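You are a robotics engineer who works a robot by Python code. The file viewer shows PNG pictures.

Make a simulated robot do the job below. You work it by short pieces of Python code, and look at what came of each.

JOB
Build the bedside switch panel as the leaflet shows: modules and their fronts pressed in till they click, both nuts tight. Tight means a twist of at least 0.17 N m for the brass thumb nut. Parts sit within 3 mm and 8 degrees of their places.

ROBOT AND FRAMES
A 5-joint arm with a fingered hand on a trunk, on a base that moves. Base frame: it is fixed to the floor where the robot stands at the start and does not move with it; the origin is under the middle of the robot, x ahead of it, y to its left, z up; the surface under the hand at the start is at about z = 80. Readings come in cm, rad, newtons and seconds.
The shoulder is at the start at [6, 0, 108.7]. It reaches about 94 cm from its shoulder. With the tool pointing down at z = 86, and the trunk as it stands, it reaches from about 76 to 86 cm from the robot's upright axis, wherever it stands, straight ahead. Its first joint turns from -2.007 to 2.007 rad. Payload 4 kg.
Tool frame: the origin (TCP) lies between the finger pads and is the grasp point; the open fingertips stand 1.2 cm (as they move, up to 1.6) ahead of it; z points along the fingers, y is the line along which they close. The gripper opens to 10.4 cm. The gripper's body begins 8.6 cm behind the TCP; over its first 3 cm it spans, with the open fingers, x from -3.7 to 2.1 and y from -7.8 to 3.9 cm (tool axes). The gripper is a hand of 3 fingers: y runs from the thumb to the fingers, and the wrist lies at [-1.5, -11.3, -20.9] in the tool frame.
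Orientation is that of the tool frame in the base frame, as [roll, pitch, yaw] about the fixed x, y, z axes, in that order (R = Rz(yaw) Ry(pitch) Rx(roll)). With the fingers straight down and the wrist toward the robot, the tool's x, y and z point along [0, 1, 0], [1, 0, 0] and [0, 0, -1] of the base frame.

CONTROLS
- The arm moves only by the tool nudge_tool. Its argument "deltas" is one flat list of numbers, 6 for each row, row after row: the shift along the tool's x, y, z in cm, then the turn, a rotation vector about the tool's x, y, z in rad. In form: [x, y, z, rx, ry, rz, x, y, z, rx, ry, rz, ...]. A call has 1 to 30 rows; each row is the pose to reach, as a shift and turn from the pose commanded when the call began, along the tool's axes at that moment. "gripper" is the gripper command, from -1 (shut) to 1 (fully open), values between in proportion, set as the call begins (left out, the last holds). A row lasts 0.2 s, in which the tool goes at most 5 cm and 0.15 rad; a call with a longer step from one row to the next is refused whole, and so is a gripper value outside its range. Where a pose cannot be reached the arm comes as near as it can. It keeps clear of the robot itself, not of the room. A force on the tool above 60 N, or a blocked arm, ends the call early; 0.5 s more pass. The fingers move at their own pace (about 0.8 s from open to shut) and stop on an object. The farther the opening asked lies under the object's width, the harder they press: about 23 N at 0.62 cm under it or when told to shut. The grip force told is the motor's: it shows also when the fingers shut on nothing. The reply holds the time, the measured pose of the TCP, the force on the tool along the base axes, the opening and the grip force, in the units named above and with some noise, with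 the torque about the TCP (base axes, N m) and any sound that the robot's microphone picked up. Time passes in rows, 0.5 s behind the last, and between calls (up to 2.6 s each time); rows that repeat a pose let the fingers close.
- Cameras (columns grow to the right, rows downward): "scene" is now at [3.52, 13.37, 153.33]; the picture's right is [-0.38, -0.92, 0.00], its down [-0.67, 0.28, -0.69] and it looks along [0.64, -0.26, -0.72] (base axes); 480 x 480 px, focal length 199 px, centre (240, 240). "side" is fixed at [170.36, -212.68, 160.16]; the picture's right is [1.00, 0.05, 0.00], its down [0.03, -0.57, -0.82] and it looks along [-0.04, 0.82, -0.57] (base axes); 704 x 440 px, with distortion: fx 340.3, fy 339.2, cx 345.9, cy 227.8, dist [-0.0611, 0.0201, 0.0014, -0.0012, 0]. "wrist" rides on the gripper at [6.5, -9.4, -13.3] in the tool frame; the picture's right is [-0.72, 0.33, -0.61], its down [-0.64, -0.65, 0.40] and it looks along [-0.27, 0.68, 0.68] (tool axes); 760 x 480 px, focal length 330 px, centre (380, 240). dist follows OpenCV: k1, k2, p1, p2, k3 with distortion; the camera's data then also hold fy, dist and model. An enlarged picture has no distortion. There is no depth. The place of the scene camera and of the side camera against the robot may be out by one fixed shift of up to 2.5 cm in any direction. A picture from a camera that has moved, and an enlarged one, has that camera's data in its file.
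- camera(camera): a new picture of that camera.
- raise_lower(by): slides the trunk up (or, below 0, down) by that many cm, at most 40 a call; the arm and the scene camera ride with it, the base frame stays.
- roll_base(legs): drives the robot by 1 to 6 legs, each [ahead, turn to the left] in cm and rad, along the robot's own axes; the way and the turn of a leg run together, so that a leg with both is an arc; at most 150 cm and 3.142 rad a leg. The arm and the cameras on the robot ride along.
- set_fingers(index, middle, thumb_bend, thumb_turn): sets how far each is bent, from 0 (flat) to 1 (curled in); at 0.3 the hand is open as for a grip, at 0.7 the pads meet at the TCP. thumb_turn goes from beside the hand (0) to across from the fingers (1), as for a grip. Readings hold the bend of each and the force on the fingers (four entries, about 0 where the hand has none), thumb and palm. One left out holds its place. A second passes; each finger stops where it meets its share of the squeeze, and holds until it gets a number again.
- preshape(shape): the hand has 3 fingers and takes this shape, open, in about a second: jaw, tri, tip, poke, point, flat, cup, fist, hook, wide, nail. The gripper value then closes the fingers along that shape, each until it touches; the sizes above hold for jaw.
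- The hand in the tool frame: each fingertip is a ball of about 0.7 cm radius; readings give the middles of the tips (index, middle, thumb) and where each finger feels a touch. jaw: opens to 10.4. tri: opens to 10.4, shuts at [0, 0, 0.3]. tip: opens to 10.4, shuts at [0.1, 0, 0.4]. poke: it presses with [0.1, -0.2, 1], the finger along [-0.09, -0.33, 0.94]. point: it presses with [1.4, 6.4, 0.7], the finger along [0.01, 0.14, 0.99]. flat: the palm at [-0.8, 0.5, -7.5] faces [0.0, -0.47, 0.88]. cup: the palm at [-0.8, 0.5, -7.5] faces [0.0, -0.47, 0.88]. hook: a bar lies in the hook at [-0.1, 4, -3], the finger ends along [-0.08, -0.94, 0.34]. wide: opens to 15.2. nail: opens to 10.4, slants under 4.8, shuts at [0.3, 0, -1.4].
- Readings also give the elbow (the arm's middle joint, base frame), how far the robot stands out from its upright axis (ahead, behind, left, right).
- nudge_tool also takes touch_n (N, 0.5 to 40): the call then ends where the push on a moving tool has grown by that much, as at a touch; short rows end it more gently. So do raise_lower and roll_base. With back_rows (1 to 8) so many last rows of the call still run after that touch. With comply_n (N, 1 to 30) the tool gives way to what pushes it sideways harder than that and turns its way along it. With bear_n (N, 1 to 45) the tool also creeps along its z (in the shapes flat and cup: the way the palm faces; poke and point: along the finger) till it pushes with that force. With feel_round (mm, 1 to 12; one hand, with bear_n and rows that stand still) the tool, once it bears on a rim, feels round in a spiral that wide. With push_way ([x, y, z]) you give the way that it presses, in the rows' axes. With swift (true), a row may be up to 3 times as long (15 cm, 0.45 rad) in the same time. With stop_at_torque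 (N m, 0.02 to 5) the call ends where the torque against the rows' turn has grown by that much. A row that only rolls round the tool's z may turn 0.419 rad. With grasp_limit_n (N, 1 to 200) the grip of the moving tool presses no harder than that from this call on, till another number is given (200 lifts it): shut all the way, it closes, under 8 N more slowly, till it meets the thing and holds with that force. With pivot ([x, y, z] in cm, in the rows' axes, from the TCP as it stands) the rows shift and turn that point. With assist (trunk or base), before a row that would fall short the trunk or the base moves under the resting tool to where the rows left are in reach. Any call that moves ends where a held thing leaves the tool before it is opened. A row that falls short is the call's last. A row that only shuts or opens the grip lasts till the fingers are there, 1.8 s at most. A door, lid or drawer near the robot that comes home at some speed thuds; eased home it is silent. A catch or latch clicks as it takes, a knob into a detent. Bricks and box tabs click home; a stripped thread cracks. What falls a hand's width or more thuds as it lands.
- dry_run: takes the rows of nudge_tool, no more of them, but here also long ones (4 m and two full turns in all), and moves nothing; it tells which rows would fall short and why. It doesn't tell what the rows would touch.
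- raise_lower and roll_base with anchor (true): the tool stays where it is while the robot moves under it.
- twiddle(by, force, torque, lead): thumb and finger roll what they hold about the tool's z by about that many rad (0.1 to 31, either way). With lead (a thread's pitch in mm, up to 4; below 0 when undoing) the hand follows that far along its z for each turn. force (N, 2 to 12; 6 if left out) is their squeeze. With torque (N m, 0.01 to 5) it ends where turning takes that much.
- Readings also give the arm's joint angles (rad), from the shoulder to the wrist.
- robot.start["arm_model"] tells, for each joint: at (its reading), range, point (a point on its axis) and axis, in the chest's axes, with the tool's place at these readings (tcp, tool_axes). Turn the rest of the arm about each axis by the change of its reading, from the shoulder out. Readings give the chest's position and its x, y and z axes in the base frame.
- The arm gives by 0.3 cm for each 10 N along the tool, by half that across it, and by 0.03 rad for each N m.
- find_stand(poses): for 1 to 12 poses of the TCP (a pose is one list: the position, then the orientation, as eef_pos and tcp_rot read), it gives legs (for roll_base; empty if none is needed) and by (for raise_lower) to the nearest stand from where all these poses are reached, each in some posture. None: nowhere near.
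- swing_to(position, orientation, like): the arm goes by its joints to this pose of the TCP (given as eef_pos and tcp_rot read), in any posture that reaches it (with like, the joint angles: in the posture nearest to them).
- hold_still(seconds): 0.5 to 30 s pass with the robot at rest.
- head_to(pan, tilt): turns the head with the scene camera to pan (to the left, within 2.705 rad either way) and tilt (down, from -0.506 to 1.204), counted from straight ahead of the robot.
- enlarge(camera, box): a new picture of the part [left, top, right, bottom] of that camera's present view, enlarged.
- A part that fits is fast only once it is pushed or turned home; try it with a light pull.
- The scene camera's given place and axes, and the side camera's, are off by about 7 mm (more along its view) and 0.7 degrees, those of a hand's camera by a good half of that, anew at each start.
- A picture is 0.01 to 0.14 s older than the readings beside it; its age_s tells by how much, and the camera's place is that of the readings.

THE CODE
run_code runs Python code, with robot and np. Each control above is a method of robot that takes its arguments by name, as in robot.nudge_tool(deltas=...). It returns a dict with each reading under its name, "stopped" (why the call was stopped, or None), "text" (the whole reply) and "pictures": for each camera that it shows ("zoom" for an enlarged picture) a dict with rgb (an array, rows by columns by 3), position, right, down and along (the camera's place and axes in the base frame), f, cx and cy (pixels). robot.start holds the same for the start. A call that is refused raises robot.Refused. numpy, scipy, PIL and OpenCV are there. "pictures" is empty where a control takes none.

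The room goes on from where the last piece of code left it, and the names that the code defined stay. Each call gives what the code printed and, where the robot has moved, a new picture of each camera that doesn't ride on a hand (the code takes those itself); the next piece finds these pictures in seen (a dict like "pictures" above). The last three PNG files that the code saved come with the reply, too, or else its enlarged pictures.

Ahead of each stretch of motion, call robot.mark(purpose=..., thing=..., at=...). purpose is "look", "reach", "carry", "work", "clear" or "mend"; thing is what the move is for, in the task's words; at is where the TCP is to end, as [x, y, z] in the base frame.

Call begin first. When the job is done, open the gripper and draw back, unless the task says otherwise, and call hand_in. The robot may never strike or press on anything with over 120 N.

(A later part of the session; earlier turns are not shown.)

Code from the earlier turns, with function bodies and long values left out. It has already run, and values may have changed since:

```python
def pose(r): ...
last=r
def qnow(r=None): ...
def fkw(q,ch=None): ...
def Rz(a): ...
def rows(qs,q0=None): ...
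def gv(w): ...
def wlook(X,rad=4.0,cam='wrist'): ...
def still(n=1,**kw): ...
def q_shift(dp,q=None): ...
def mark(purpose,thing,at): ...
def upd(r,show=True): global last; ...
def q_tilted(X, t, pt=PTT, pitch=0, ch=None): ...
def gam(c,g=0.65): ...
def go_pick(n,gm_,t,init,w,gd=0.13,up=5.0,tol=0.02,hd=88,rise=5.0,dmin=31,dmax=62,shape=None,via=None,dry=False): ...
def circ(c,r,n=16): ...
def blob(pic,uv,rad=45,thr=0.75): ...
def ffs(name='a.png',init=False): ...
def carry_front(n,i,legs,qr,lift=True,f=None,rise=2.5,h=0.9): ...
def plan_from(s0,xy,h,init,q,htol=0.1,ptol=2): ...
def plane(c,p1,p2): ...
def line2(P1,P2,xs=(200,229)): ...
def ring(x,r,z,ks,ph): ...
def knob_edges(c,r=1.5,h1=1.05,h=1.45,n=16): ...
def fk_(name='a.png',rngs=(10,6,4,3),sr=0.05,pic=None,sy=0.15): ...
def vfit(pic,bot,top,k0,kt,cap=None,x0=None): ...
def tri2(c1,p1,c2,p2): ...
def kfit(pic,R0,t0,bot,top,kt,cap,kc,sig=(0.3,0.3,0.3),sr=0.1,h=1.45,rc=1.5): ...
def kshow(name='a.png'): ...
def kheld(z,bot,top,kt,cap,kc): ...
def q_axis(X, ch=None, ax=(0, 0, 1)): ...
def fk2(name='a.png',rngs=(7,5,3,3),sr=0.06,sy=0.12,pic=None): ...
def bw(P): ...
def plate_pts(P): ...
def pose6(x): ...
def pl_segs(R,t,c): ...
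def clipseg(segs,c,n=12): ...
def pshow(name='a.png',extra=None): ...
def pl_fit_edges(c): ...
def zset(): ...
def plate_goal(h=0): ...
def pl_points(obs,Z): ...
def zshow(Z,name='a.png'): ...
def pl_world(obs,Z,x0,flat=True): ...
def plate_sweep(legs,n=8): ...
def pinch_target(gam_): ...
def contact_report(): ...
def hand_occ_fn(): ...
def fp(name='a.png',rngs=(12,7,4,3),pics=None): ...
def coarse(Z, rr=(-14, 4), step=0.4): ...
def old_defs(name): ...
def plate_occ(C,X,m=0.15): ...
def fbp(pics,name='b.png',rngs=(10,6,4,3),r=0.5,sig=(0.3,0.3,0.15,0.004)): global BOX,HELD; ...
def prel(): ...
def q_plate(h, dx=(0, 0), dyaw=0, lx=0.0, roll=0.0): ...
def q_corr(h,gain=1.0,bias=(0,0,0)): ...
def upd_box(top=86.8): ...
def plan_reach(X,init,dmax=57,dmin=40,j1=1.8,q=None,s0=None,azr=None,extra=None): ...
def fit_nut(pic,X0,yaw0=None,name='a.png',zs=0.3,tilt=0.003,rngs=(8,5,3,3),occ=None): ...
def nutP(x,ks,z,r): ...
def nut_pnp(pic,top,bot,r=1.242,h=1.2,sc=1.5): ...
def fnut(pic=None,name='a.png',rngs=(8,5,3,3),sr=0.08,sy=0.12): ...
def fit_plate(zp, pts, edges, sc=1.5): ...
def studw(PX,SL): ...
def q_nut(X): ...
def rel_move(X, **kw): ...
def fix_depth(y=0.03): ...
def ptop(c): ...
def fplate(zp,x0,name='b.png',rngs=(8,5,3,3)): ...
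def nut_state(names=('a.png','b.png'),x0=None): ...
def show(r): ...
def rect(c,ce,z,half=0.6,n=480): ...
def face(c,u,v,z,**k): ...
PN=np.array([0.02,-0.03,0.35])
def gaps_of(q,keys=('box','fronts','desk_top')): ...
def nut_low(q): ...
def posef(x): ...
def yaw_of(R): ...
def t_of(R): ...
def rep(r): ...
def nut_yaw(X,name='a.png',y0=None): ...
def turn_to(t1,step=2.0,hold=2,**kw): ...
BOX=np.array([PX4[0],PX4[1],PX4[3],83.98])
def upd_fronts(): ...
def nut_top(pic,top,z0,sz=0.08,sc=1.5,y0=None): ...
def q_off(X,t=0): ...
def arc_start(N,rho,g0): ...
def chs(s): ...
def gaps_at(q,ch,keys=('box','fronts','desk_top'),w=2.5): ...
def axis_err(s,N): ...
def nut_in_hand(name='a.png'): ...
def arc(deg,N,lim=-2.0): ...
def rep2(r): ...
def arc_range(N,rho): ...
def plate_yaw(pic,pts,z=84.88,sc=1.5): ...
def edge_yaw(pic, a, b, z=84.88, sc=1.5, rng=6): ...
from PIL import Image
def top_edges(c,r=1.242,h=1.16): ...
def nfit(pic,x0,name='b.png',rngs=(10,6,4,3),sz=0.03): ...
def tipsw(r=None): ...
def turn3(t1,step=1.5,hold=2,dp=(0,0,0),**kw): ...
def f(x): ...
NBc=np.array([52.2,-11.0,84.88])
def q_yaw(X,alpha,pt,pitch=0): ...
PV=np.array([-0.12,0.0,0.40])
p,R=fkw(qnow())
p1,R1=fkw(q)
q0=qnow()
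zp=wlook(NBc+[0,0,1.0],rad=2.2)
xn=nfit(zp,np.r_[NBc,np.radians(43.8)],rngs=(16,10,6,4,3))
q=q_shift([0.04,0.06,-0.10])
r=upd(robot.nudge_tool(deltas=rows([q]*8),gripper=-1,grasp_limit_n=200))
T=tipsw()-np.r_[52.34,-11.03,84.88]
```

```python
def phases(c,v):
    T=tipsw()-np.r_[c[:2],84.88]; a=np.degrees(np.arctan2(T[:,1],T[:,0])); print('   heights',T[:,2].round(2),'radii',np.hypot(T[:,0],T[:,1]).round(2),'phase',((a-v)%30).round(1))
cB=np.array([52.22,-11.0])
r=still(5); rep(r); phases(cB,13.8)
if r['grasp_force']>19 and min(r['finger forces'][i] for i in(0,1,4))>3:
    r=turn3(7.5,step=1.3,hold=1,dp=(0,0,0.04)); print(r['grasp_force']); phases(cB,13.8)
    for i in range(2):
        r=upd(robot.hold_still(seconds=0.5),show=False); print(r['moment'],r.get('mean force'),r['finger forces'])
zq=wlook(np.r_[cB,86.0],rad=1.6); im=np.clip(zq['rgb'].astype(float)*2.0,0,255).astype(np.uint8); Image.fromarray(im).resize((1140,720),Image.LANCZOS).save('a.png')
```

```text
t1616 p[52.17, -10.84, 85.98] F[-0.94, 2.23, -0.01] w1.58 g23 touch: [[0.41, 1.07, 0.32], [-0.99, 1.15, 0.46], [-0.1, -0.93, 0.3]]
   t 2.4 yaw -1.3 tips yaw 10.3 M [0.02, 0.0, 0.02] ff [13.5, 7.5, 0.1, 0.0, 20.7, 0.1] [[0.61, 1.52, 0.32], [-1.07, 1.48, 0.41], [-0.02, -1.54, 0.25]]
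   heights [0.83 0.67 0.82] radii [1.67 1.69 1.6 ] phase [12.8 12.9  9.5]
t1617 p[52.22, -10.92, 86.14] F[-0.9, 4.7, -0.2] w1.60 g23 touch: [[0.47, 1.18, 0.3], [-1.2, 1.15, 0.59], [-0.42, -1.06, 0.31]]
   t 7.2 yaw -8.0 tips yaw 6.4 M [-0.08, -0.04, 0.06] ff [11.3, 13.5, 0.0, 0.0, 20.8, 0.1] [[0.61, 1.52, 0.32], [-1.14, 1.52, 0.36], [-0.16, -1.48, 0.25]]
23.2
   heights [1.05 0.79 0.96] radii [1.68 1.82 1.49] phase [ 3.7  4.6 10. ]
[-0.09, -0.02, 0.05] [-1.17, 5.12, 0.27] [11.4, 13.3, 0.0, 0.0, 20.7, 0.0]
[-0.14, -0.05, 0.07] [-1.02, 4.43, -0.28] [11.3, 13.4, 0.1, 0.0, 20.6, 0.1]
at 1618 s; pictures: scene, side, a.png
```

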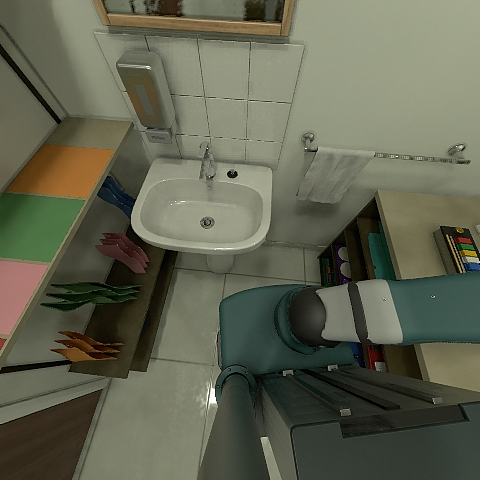

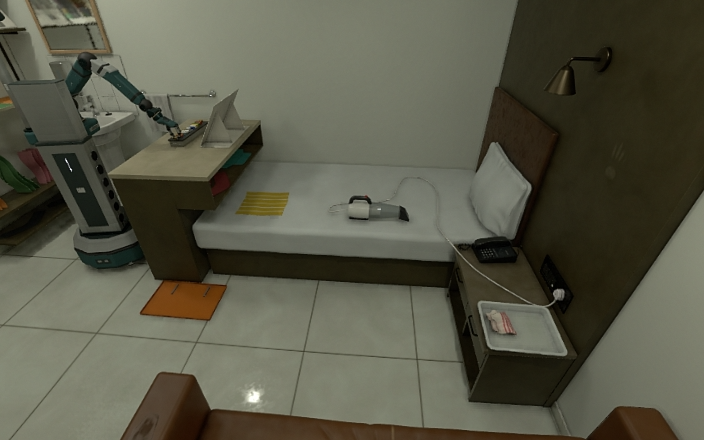

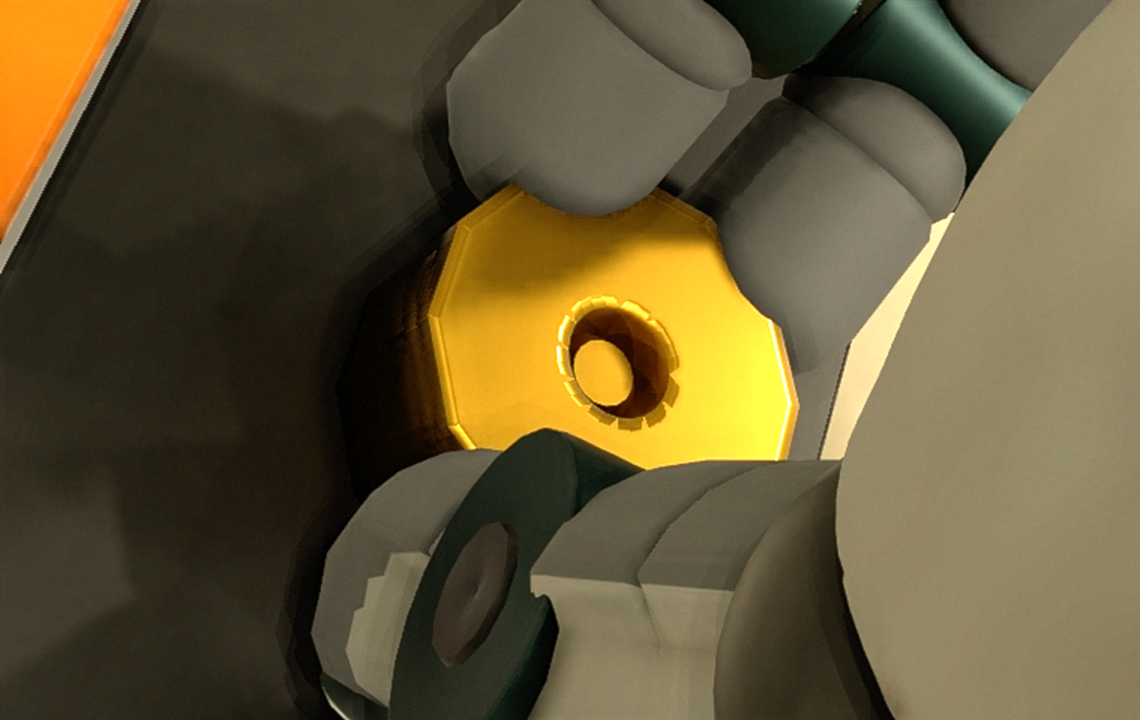

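```python
top={1:(713,217),2:(779,324),3:(799,407),8:(448,430),9:(430,315),10:(457,223)}
xq=nut_top(zq,top,84.9,sz=0.05)
top={1:(713,217),3:(799,407),8:(448,430),9:(430,315),10:(457,223)}
xq=nut_top(zq,top,84.9,sz=0.05)
print(edge_yaw(zq,(820,455),(846,348)))
p,R=pose(last); print('nut in tool',R.T@(xq[:3]+[0,0,0.85]-p)); print(last['text'])
```

```text
nut [ 52.226 -11.193  85.003] vertex 0 at 13.0 res 2.30
nut [ 52.249 -11.189  84.997] vertex 0 at 14.0 res 1.12
-3.352493355159737
nut in tool [-0.288  0.059  0.26 ]
clock: 1617.8
eef_pos: [52.22, -10.93, 86.14]
tcp_rot: [3.122, -0.126, 1.433]
contact_force: [-0.5, 4.5, 0.5]
mean force: [-1.02, 4.43, -0.28]
moment: [-0.14, -0.05, 0.07]
width: 1.6
grasp_force: 23.0
shape: jaw
bend: [0.65, 0.63, 0.64, 1.0]
finger forces: [11.3, 13.4, 0.1, 0.0, 20.6, 0.1]
fingertips: [[0.65, 1.38, 0.28], [-1.14, 1.52, 0.36], [-0.16, -1.48, 0.25]]
touch: [[0.43, 1.09, 0.32], [-1.23, 1.23, 0.58], [-0.26, -0.95, 0.29]]
joint angles: [1.714, 0.677, 0.0, 1.772, 0.0, 0.017, 0.204]
elbow: [14.29, -13.76, 131.25]
trunk travel left (down, up): [-58.5, 40.5]
robot x, y, heading: [-8.54, -20.69, 1.736]
stands out: [28.6, 28.6, 32.6, 66.7]
chest position: [-8.58, -20.45, 107.28]
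chest axes: [[-0.1658, 0.9862, -0.0004], [-0.9862, -0.1658, 0.0002], [0.0002, 0.0005, 1.0]]
head pan, tilt: [-0.098, 1.101]
stops so far: 2
at 1618 s; pictures: none, as the robot has not moved
```

```python
cB=np.array([52.24,-11.15,85.7])
def nut_zoom(c,name='a.png',gain=2.0):
    zq=wlook(np.r_[c[:2],86.0],rad=1.6); im=np.clip(zq['rgb'].astype(float)*gain,0,255).astype(np.uint8); Image.fromarray(im).resize((1140,720),Image.LANCZOS).save(name); return zq
r=arc(7,cB); print(r.get('robot x, y, heading'))
zq=nut_zoom(cB)
```

```text
[ 9.2 25.2 11.6 23.  21.  36.6]
t1619 p[52.11, -11.09, 86.08] F[-0.2, -3.1, -0.1] w1.58 g23 touch: [[0.28, 1.06, 0.32], [-1.2, 1.22, 0.48], [-0.39, -1.07, 0.26]]
base [ -9.49 -12.81] 92.3 planned [ -9.46 -13.  ] 92.5 read [-9.6, -13.12, 1.611]
   t 7.2 yaw -15.3 tips yaw 4.7 M [-0.07, 0.0, 0.03] ff [10.9, 13.2, 0.1, 0.1, 19.7, 0.0] [[0.59, 1.31, 0.33], [-1.13, 1.64, 0.38], [-0.39, -1.42, 0.15]]
[-9.6, -13.12, 1.611]
at 1619 s; pictures: scene, side, a.png
```

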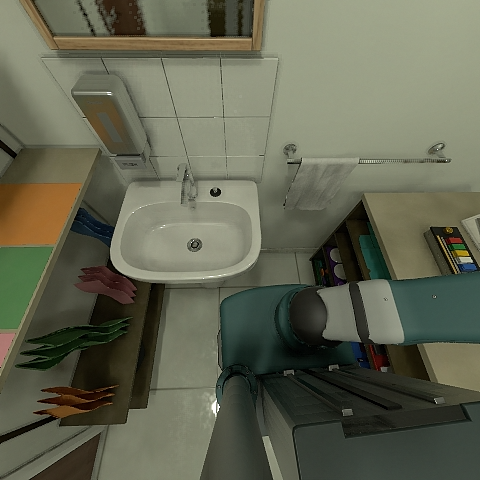

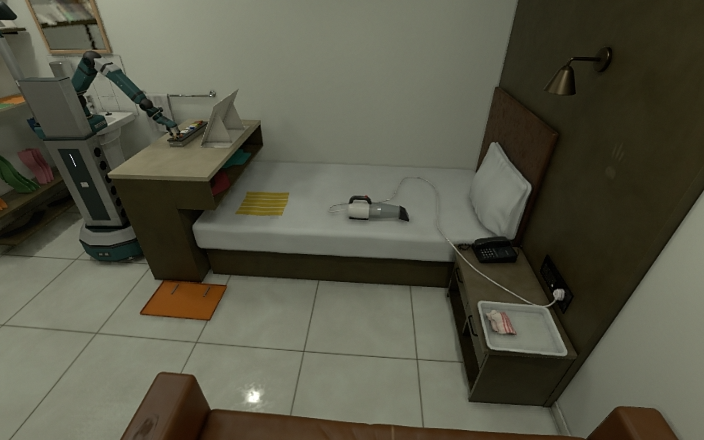

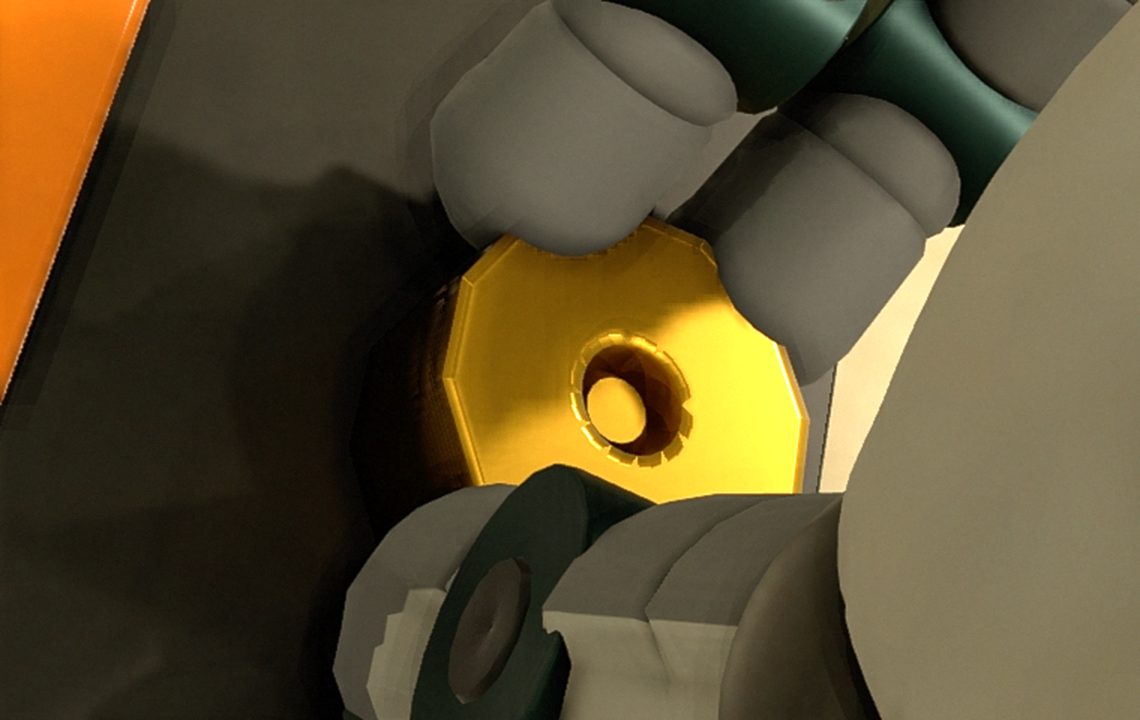

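```python
top={1:(708,243),3:(809,420),9:(444,378),10:(463,277)}
xq=nut_top(zq,top,84.95,sz=0.05)
print(edge_yaw(zq,(817,488),(835,372)))
p,R=pose(last); cn=R.T@(xq[:3]+[0,0,0.85]-p); print('nut in tool',cn)
T=np.array(last['fingertips'])-cn; print(np.degrees(np.arctan2(T[:,0],T[:,1]))+yaw_of(R),np.hypot(T[:,0],T[:,1]))
print(last['bend'])
print(robot.start.keys()); print({k:v for k,v in robot.start.items() if k not in('pictures','text','arm_model')})
```

```text
nut [ 52.087 -11.49   84.944] vertex 0 at 13.0 res 0.60
-3.8843183449805707
nut in tool [-0.425  0.078  0.236]
[ 24.18  -39.602 163.36 ] [1.596 1.714 1.499]
[0.66, 0.63, 0.64, 1.0]
dict_keys(['stopped', 'text', 'clock', 'eef_pos', 'tcp_rot', 'contact_force', 'moment', 'width', 'grasp_force', 'shape', 'bend', 'finger forces', 'fingertips', 'joint angles', 'elbow', 'trunk travel left (down, up)', 'robot x, y, heading', 'stands out', 'chest position', 'chest axes', 'head pan, tilt', 'pictures', 'arm_model'])
{'stopped': None, 'clock': 0.0, 'eef_pos': [56.33, 1.57, 102.03], 'tcp_rot': [-3.141, 0.001, 1.571], 'contact_force': [0.1, 0.1, 0.2], 'moment': [0.03, 0.0, 0.03], 'width': 10.37, 'grasp_force': 0.0, 'shape': 'jaw', 'bend': [0.3, 0.3, 0.3, 0.97], 'finger forces': [0.1, 0.0, 0.1, 0.1, 0.0, 0.0], 'fingertips': [[0.63, 5.91, 0.33], [-1.09, 5.92, 0.39], [0.03, -5.83, 0.25]], 'joint angles': [0.0, 0.15, 0.0, 2.082, 0.0, 0.264, 0.0], 'elbow': [14.71, 0.04, 141.67], 'trunk travel left (down, up)': [-60.0, 39.0], 'robot x, y, heading': [0.26, -0.08, 0.005], 'stands out': [64.0, 28.6, 32.6, 32.6], 'chest position': [0.18, -0.02, 108.76], 'chest axes': [[1.0, 0.0, 0.0], [0.0, 1.0, -0.0001], [0.0, 0.0001, 1.0]], 'head pan, tilt': [-0.391, 0.81]}
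at 1619 s; pictures: none, as the robot has not moved
```

```python
r=upd(robot.set_fingers(index=0.56,middle=0.75)); rep(r); print(r['bend'],r['grasp_force'])
for i in range(2):
    r=upd(robot.hold_still(seconds=0.5),show=False); print(r['moment'],r.get('mean force'),r['finger forces'],r['fingertips'])
zq=nut_zoom(cB+[-0.15,-0.3,0])
```

```text
t1620 p[51.93, -11.1, 86.13] F[-2.99, -1.52, 0.49] w2.45 g17 touch: [None, [-1.18, 1.53, 0.51], [-0.16, -0.64, 0.2]]
   t 7.4 yaw -15.2 tips yaw -5.8 M [-0.03, -0.07, 0.2] ff [0.0, 17.1, 0.1, 0.1, 17.0, 0.1] [[0.62, 2.74, 0.3], [-1.24, 2.0, 0.37], [-0.03, -1.22, 0.22]]
[0.55, 0.61, 0.65, 1.0] 16.8
[-0.1, -0.09, 0.14] [-2.63, -0.88, 0.23] [0.0, 17.0, 0.0, 0.0, 16.8, 0.1] [[0.62, 2.74, 0.3], [-1.24, 2.0, 0.37], [-0.03, -1.22, 0.22]]
[-0.07, -0.08, 0.2] [-2.9, -1.46, 0.12] [0.1, 17.0, 0.0, 0.0, 16.8, 0.1] [[0.62, 2.74, 0.3], [-1.24, 2.0, 0.37], [-0.03, -1.22, 0.22]]
at 1621 s; pictures: scene, side, a.png
```

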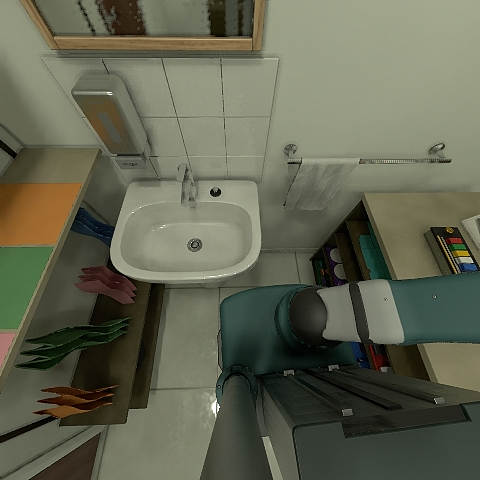

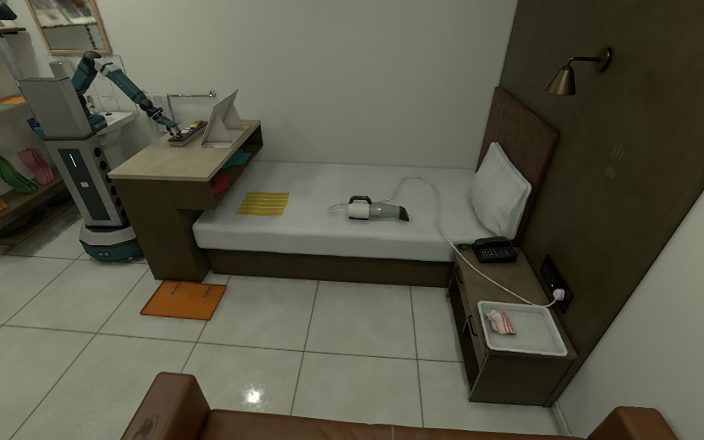

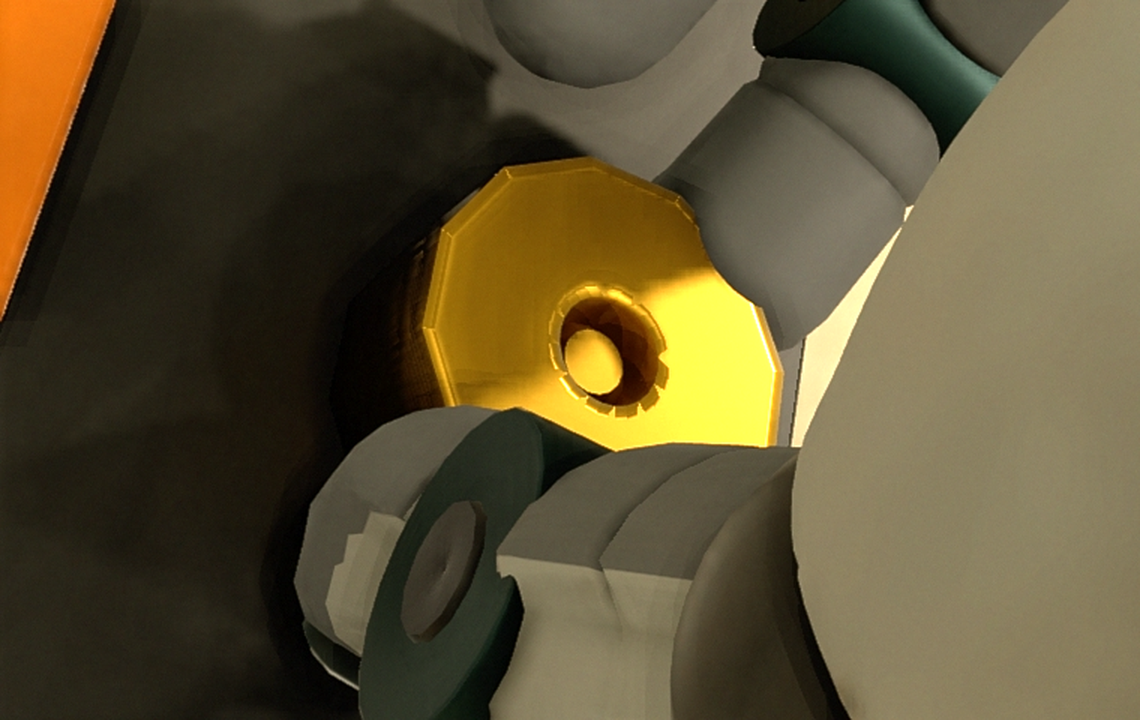

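```python
top={-1:(503,166),0:(590,156),1:(680,196),3:(783,373),9:(424,328),10:(441,232)}
xq=nut_top(zq,top,84.95,sz=0.05)
print(edge_yaw(zq,(792,442),(804,345)))
p,R=pose(last); cn=R.T@(xq[:3]+[0,0,0.85]-p); print('nut in tool',cn)
T=np.array(last['fingertips'])-cn; print(np.degrees(np.arctan2(T[:,0],T[:,1]))+yaw_of(R),np.hypot(T[:,0],T[:,1])); print(tipsw()[:,2]-xq[2]); print(last['touch'])
zs=wlook(tipsw()[1],rad=1.2); im=np.clip(zs['rgb'].astype(float)*3.0,0,255).astype(np.uint8); Image.fromarray(im).resize((1140,720),Image.LANCZOS).save('b.png')
```

```text
nut [ 52.17  -11.579  84.971] vertex 0 at 13.5 res 0.68
-3.506149506933717
nut in tool [-0.456  0.356  0.26 ]
[  9.136 -40.649 149.725] [2.616 1.822 1.632]
[0.998 0.674 0.913]
[None, [-1.17, 1.43, 0.53], [-0.14, -0.72, 0.21]]
at 1621 s; pictures: b.png
```

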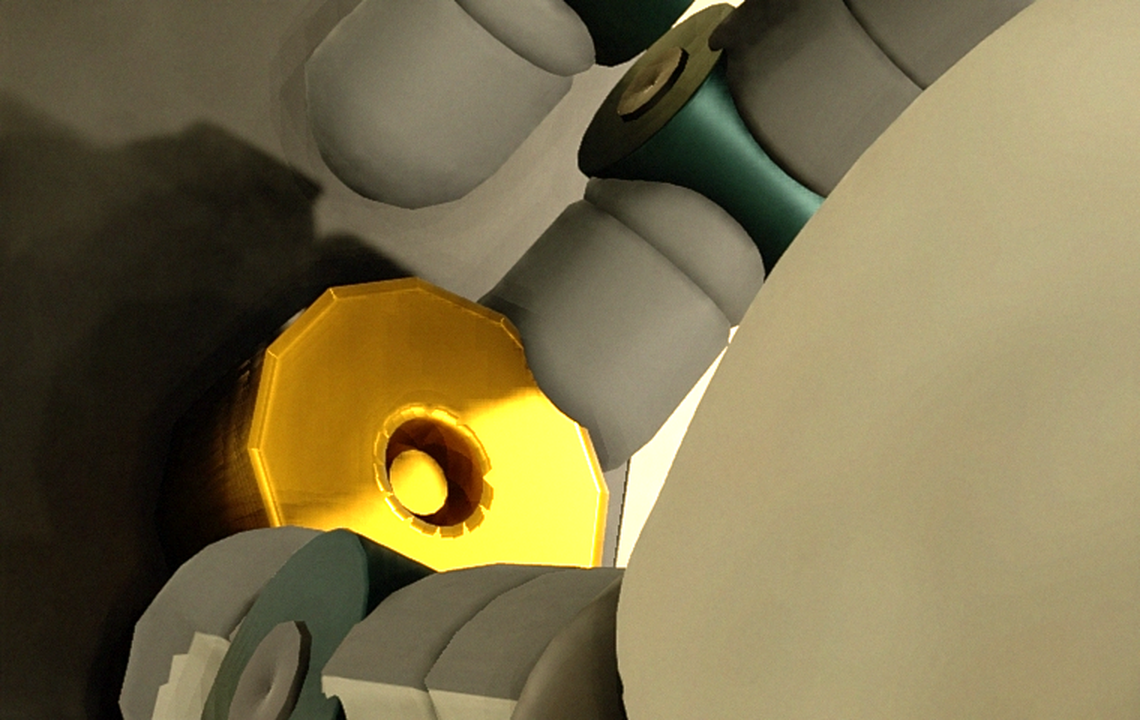

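```python
def Mavg(n=3):
    Ms=[last['moment']] if 'moment' in last else []; Fs=[]
    for i in range(n):
        r=upd(robot.hold_still(seconds=0.5),show=False); Ms.append(r['moment']); Fs.append(r['mean force'])
    print('   M',np.array(Ms)[:,2],'mean',np.mean(Ms,0).round(3),'F',np.mean(Fs,0).round(1),r['finger forces'],r['fingertips'],r.get('touch')); return np.mean(Ms,0)
r=upd(robot.set_fingers(middle=0.76,thumb_bend=0.76)); rep(r); print(r['bend'],r['grasp_force']); Mavg(2)
zq=nut_zoom(cB+[-0.15,-0.3,0])
```

```text
t1622 p[52.12, -11.14, 86.27] F[-3.26, -1.3, 2.65] w2.43 g11 touch: [None, [-1.18, 1.57, 0.75], [-0.15, -0.64, 0.44]]
   t 7.3 yaw -15.4 tips yaw -5.5 M [-0.06, -0.03, 0.07] ff [0.0, 11.0, 0.0, 0.0, 11.3, 0.0] [[0.56, 2.57, 0.29], [-1.1, 1.97, 0.52], [-0.11, -1.24, 0.3]]
[0.56, 0.59, 0.7, 1.0] 11.2
   M [0.07 0.03 0.05] mean [-0.067 -0.033  0.05 ] F [-3.6 -0.3  4.2] [0.0, 10.9, 0.0, 0.0, 11.3, 0.0] [[0.56, 2.57, 0.29], [-1.1, 1.97, 0.52], [-0.11, -1.24, 0.3]] [None, [-1.23, 1.58, 0.8], [-0.24, -0.64, 0.44]]
at 1623 s; pictures: scene, side, a.png
```

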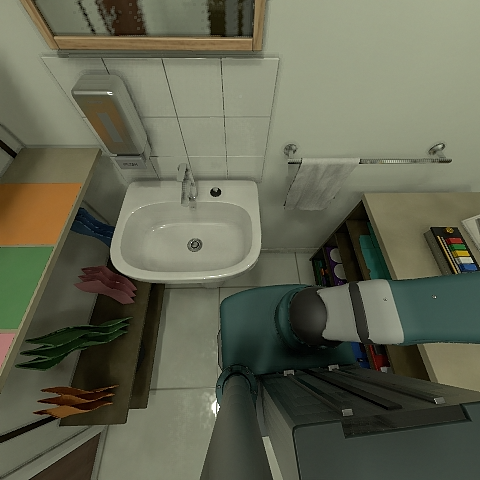

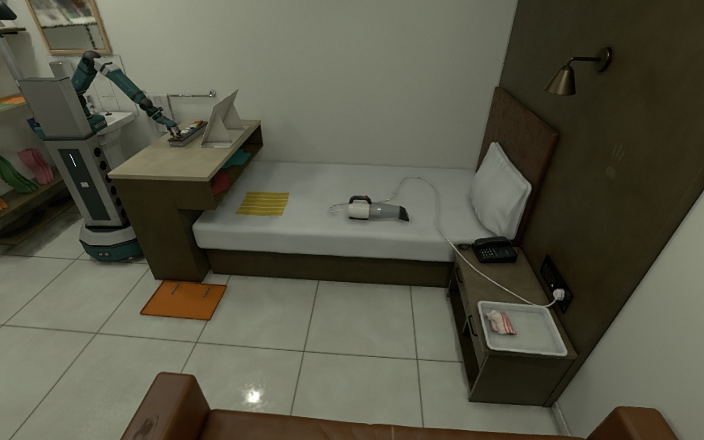

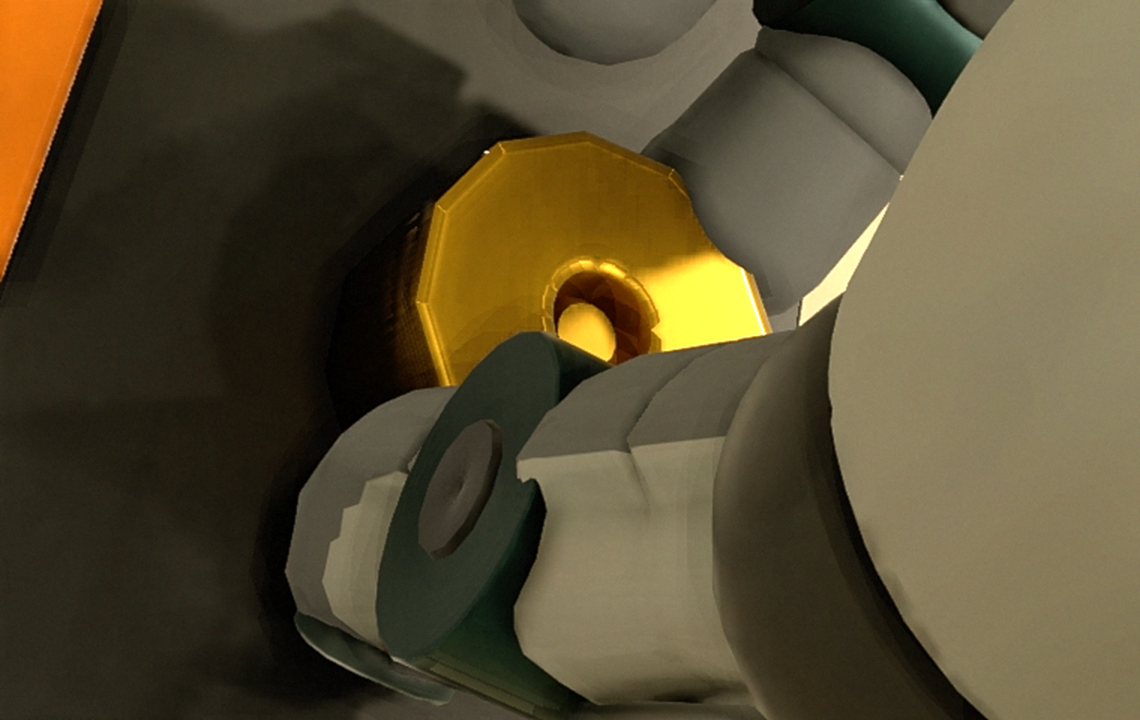

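```python
cB=np.array([52.3,-11.62,84.88]); PV=np.array([-0.15,0.0,0.40])
q=q_tilted(cB+[0,0,0.88],np.radians(-2.5),pt=PV,pitch=np.radians(-0.5)); p1,R1=fkw(q); print(p1,yaw_of(R1))
q0=qnow(); qa=q_shift([0,0,0.1]); mark('reach','brass thumb nut (stud 2)',p1)
r=upd(robot.nudge_tool(deltas=rows([q0,qa]+[qa+(q-qa)*s for s in(0.3,0.7,1,1)]),gripper=gv(3.0))); rep(r)
zp=wlook(cB+[0,0,1.0],rad=2.2); xn=nfit(zp,np.r_[cB[:2],84.95,np.radians(43.5)],rngs=(20,12,6,4,3),sz=0.005); print(tipsw()-np.r_[xn[:2],84.88])
p,R=pose(last); print('nut in tool',R.T@(np.r_[xn[:2],85.75]-p))
```

```text
[ 52.303 -11.453  86.153] -2.090639182644037
t1626 p[52.3, -11.5, 86.02] F[-0.3, 0.8, 1.3] w3.11 g0 touch: [None, None, [0.35, -2.61, 1.19]]
   t -2.5 yaw -2.1 tips yaw 6.2 M [-0.03, 0.04, 0.0] ff [0.0, 0.1, 0.1, 0.0, 0.8, 0.0] [[0.6, 2.24, 0.41], [-1.08, 2.19, 0.3], [-0.07, -2.29, 0.31]]
nut [ 52.326 -11.569  84.952] vertex 43.84 208 1.0 [0.003 0.002 0.004 0.011]
[[ 2.238  0.567  0.724]
 [ 2.123 -1.104  0.906]
 [-2.315  0.072  0.814]]
nut in tool [-0.057  0.027  0.273]
at 1626 s; pictures: scene, side, b.png
```

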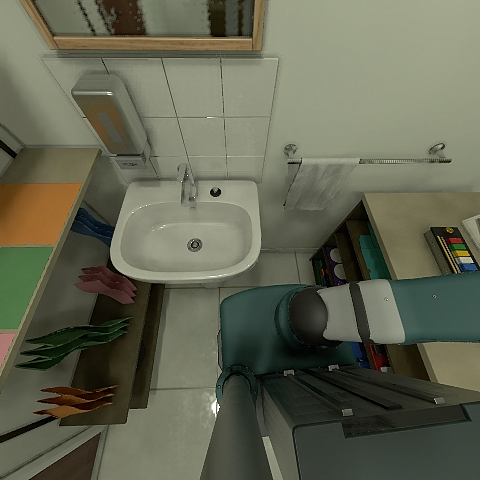

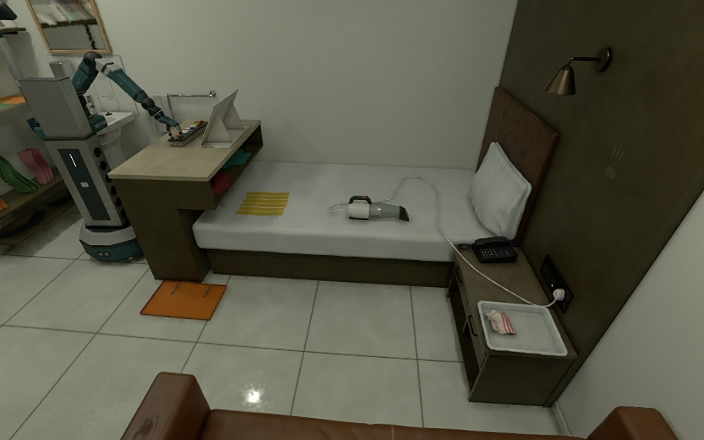

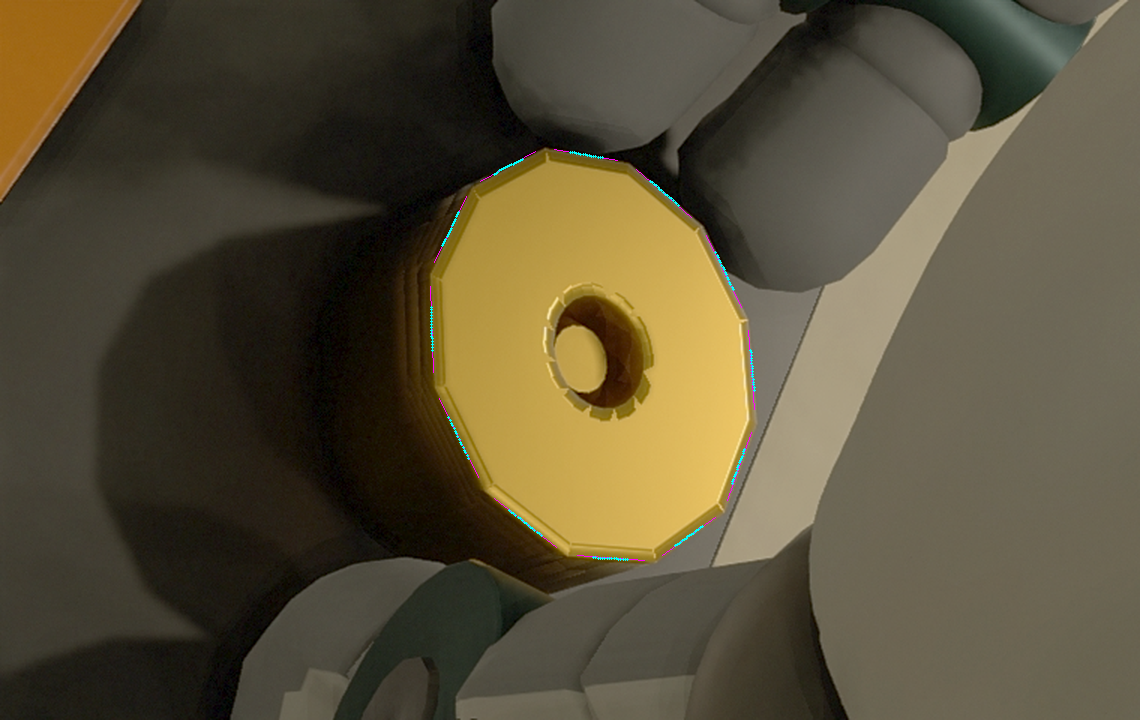

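```python
q=q_shift([0.0,0.08,0.11]); mark('work','brass thumb nut (stud 2)',fkw(q)[0])
r=upd(robot.nudge_tool(deltas=rows([q]*13),gripper=-1,grasp_limit_n=200)); rep(r); phases(xn,13.8); print(r['bend'])
if r['grasp_force']>20:
    r=upd(robot.set_fingers(thumb_turn=0.95)); rep(r); print(r['bend']); phases(xn,13.8); Mavg(1)
zq=nut_zoom(xn)
```

```text
t1628 p[52.28, -11.37, 86.17] F[0.13, 1.67, 0.23] w1.58 g23 touch: [[0.27, 0.95, 0.36], [-0.92, 1.11, 0.3], [-0.1, -1.11, 0.25]]
   t -2.3 yaw -2.2 tips yaw 6.1 M [0.02, -0.01, -0.01] ff [15.6, 7.7, 0.0, 0.0, 21.1, 0.1] [[0.5, 1.34, 0.33], [-1.15, 1.51, 0.24], [0.08, -1.55, 0.35]]
   heights [0.95 1.11 0.92] radii [1.46 1.75 1.62] phase [11.9 10.6  4.7]
[0.65, 0.64, 0.64, 1.0]
t1629 p[52.31, -11.48, 86.1] F[1.52, 1.67, -0.42] w0.03 g0 touch: [None, [-0.8, 0.12, 0.05], None]
   t -2.3 yaw -2.2 tips yaw -94.2 M [-0.01, -0.01, -0.03] ff [0.1, 0.4, 0.0, 0.1, 0.1, 0.0] [[0.41, 0.35, 0.19], [-1.09, 0.67, 0.0], [1.41, 0.39, -0.35]]
[0.72, 0.71, 0.73, 0.95]
   heights [1.02 1.27 1.52] radii [0.59 1.19 1.56] phase [ 9.9 17.   0.3]
   M [-0.03  0.02] mean [ 0.    -0.005 -0.005] F [ 2.7  1.1 -1. ] [0.1, 0.4, 0.0, 0.0, 0.0, 0.0] [[0.41, 0.35, 0.19], [-1.09, 0.67, 0.0], [1.41, 0.39, -0.35]] [None, [-0.84, 0.06, 0.12], None]
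at 1630 s; pictures: scene, side, a.png
```

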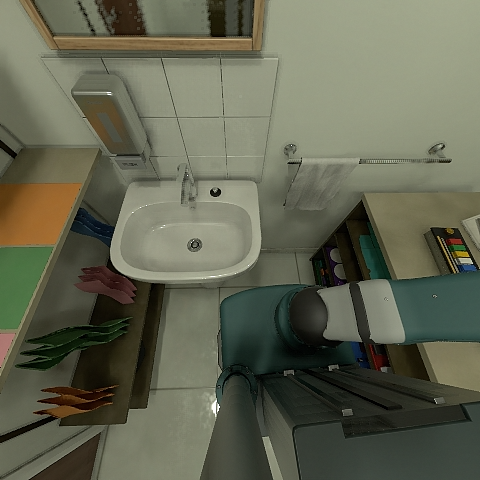

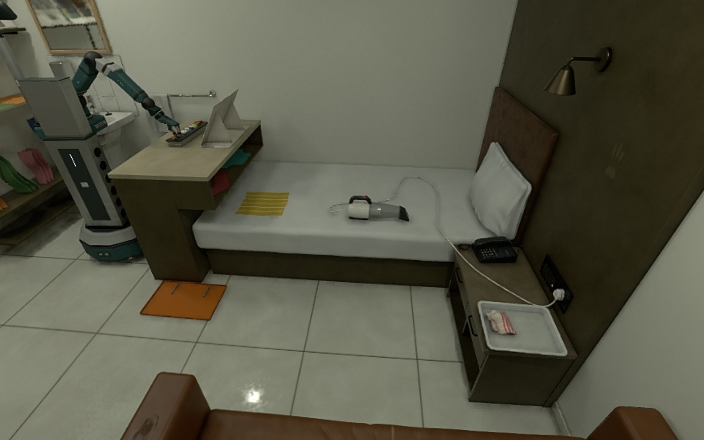

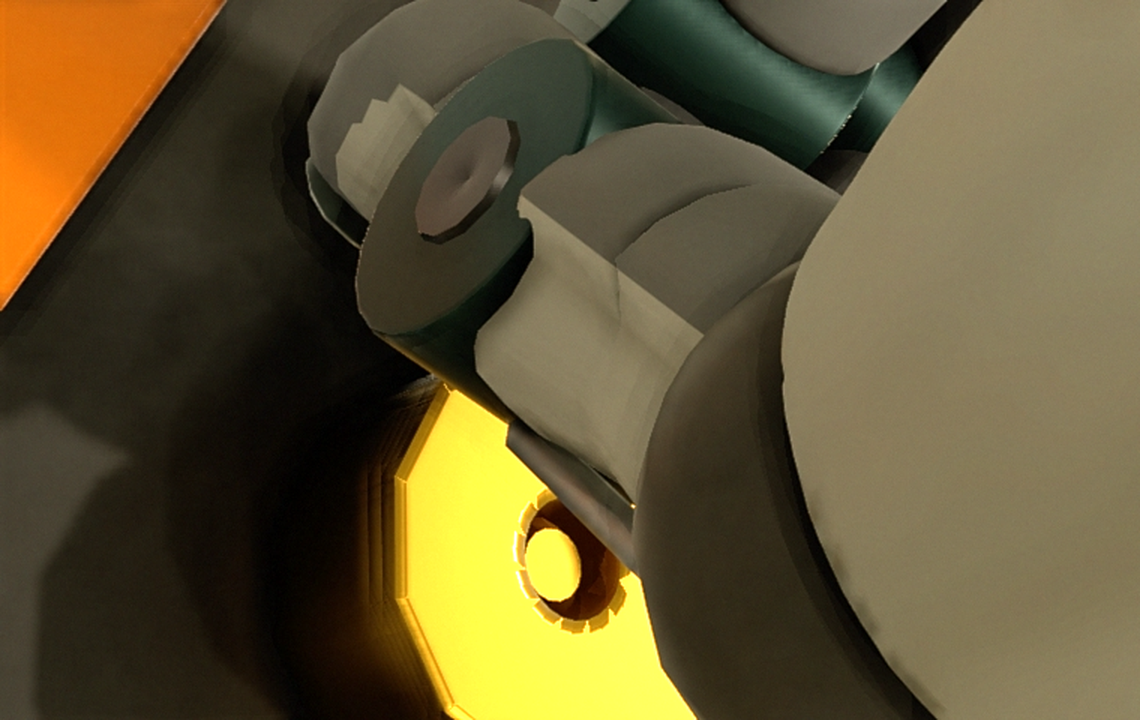

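```python
q=q_shift([-1.0,-0.5,2.4]); qa=q_shift([0,0,1.4]); mark('mend','brass thumb nut (stud 2)',fkw(q)[0])
r=upd(robot.nudge_tool(deltas=rows([q_shift([0,0,0.6]),qa]))); 
r=upd(robot.nudge_tool(deltas=rows([q_shift([-0.5,-0.25,0.6]),q,q]),gripper=gv(3.4))); rep(r)
zp=wlook(np.array([51.0,-12.3,85.9]),rad=3.5); Image.fromarray(np.clip(zp['rgb']*1.6,0,255).astype(np.uint8)).resize((1140,720),Image.LANCZOS).save('a.png')
```

```text
t1631 p[52.32, -11.38, 87.56] F[0.9, -0.3, 0.3] w0.03 g0
t1632 p[51.36, -11.86, 88.49] F[-0.6, -0.9, -0.9] w3.25 g0
   t -2.5 yaw -2.5 tips yaw 3.9 M [0.01, -0.01, 0.0] ff [0.1, 0.0, 0.1, 0.0, 0.1, 0.0] [[0.61, 2.47, 0.41], [-1.1, 2.42, 0.41], [0.04, -2.53, 0.27]]
at 1631 s; pictures: scene, side, a.png
```

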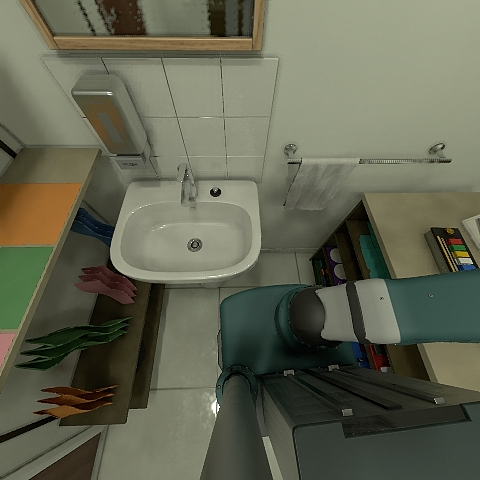

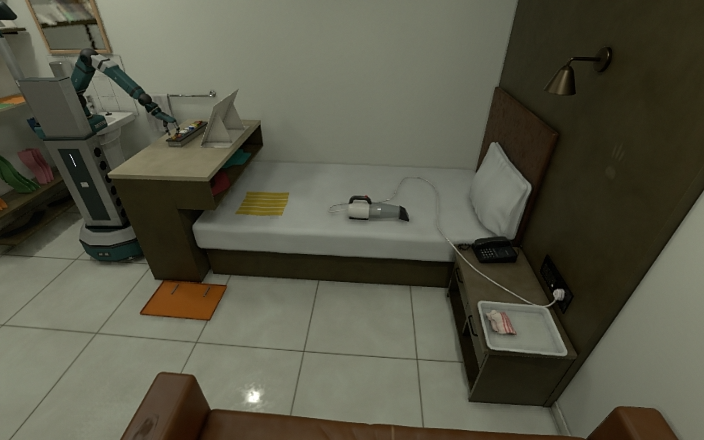

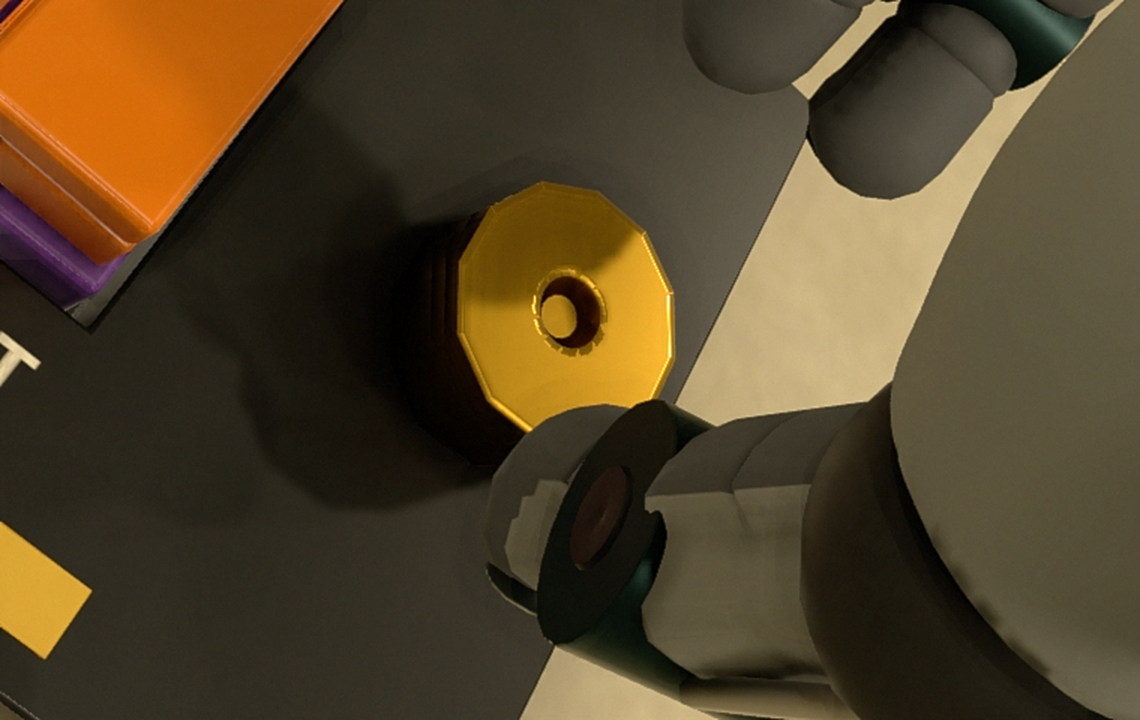

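```python
top={-1:(494,203),0:(542,181),1:(599,190),2:(647,232),3:(674,292),4:(675,360),8:(487,399),9:(457,335),10:(458,262)}
xq=nut_top(zp,top,84.95,sz=0.02)
xn=nfit(zp,xq,rngs=(6,4,3,3),sz=0.005)
print(edge_yaw(zp,(678,398),(804,145)),edge_yaw(zp,(522,714),(804,145)))
```

```text
nut [ 51.279 -11.787  84.959] vertex 0 at 41.7 res 0.64
nut [ 51.291 -11.775  84.958] vertex 41.57 172 1.0 [0.003 0.003 0.004 0.01 ]
-5.077523588257712 -5.089570253940998
at 1631 s; pictures: b.png
```

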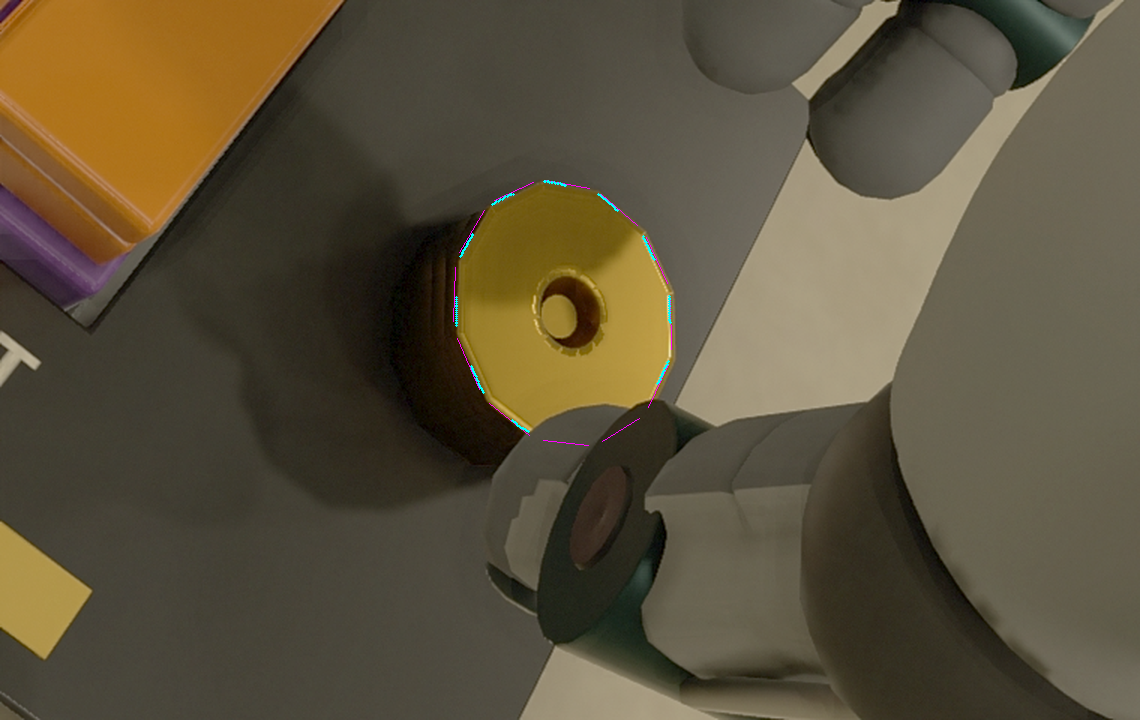

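```python
cB=np.r_[xn[:2],84.88]; vB=np.degrees(xn[3]); BOX[2]=np.radians(-5.08); BOX[:2]=cB[:2]-(Rz(BOX[2])@[0.128,-16.965,0])[:2]; upd_box(84.8); upd_fronts(); print(BOX)
a45=yaw_of(fkw(q_tilted(cB+[0,0,0.85],np.radians(45),pt=PN))[1]); a72=yaw_of(fkw(q_tilted(cB+[0,0,0.85],np.radians(72),pt=PN))[1]); print(a45,a72,(a45-vB)%30)
need=(10-(a45-vB)%30)%30; print('arc back',need)
mark('reach','brass thumb nut (stud 2)',cB+[0,0,1.1])
r=arc(-need,cB)
r=upd(robot.preshape(shape='tip')); rep(r)
a45=yaw_of(fkw(q_tilted(cB+[0,0,0.85],np.radians(45),pt=PN))[1]); print(a45,(a45-vB)%30)
```

```text
[52.666  5.135 -0.089 83.98 ]
-51.54720584481708 -59.94992412314784 26.885587514990732
arc back 13.114412485009268
[ 6.6 21.6 11.4 22.8 18.2 36.5]
t1633 p[51.66, -11.74, 88.44] F[-0.4, -0.3, 0.2] w3.25 g0
base [ -7.32 -26.8 ] 105.7 planned [ -7.34 -26.57] 105.5 read [-7.59, -27.0, 1.842]
   t -2.5 yaw 10.9 tips yaw 17.3 M [0.02, -0.03, 0.01] ff [0.1, 0.0, 0.0, 0.1, 0.0, 0.0] [[0.61, 2.47, 0.41], [-1.1, 2.42, 0.41], [0.04, -2.53, 0.27]]
t1634 p[51.65, -11.72, 88.44] F[0.6, 0.0, 0.7] w9.32 g0
   t -2.5 yaw 10.9 tips yaw 11.2 M [0.0, 0.02, -0.02] ff [0.1, 0.0, 0.0, 0.0, 0.1, 0.0] [[0.0, 5.85, 0.23], [-0.85, -0.36, -4.34], [-0.06, -5.85, 0.32]]
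-38.27582683806392 10.156966521743897
at 1634 s; pictures: scene, side
```

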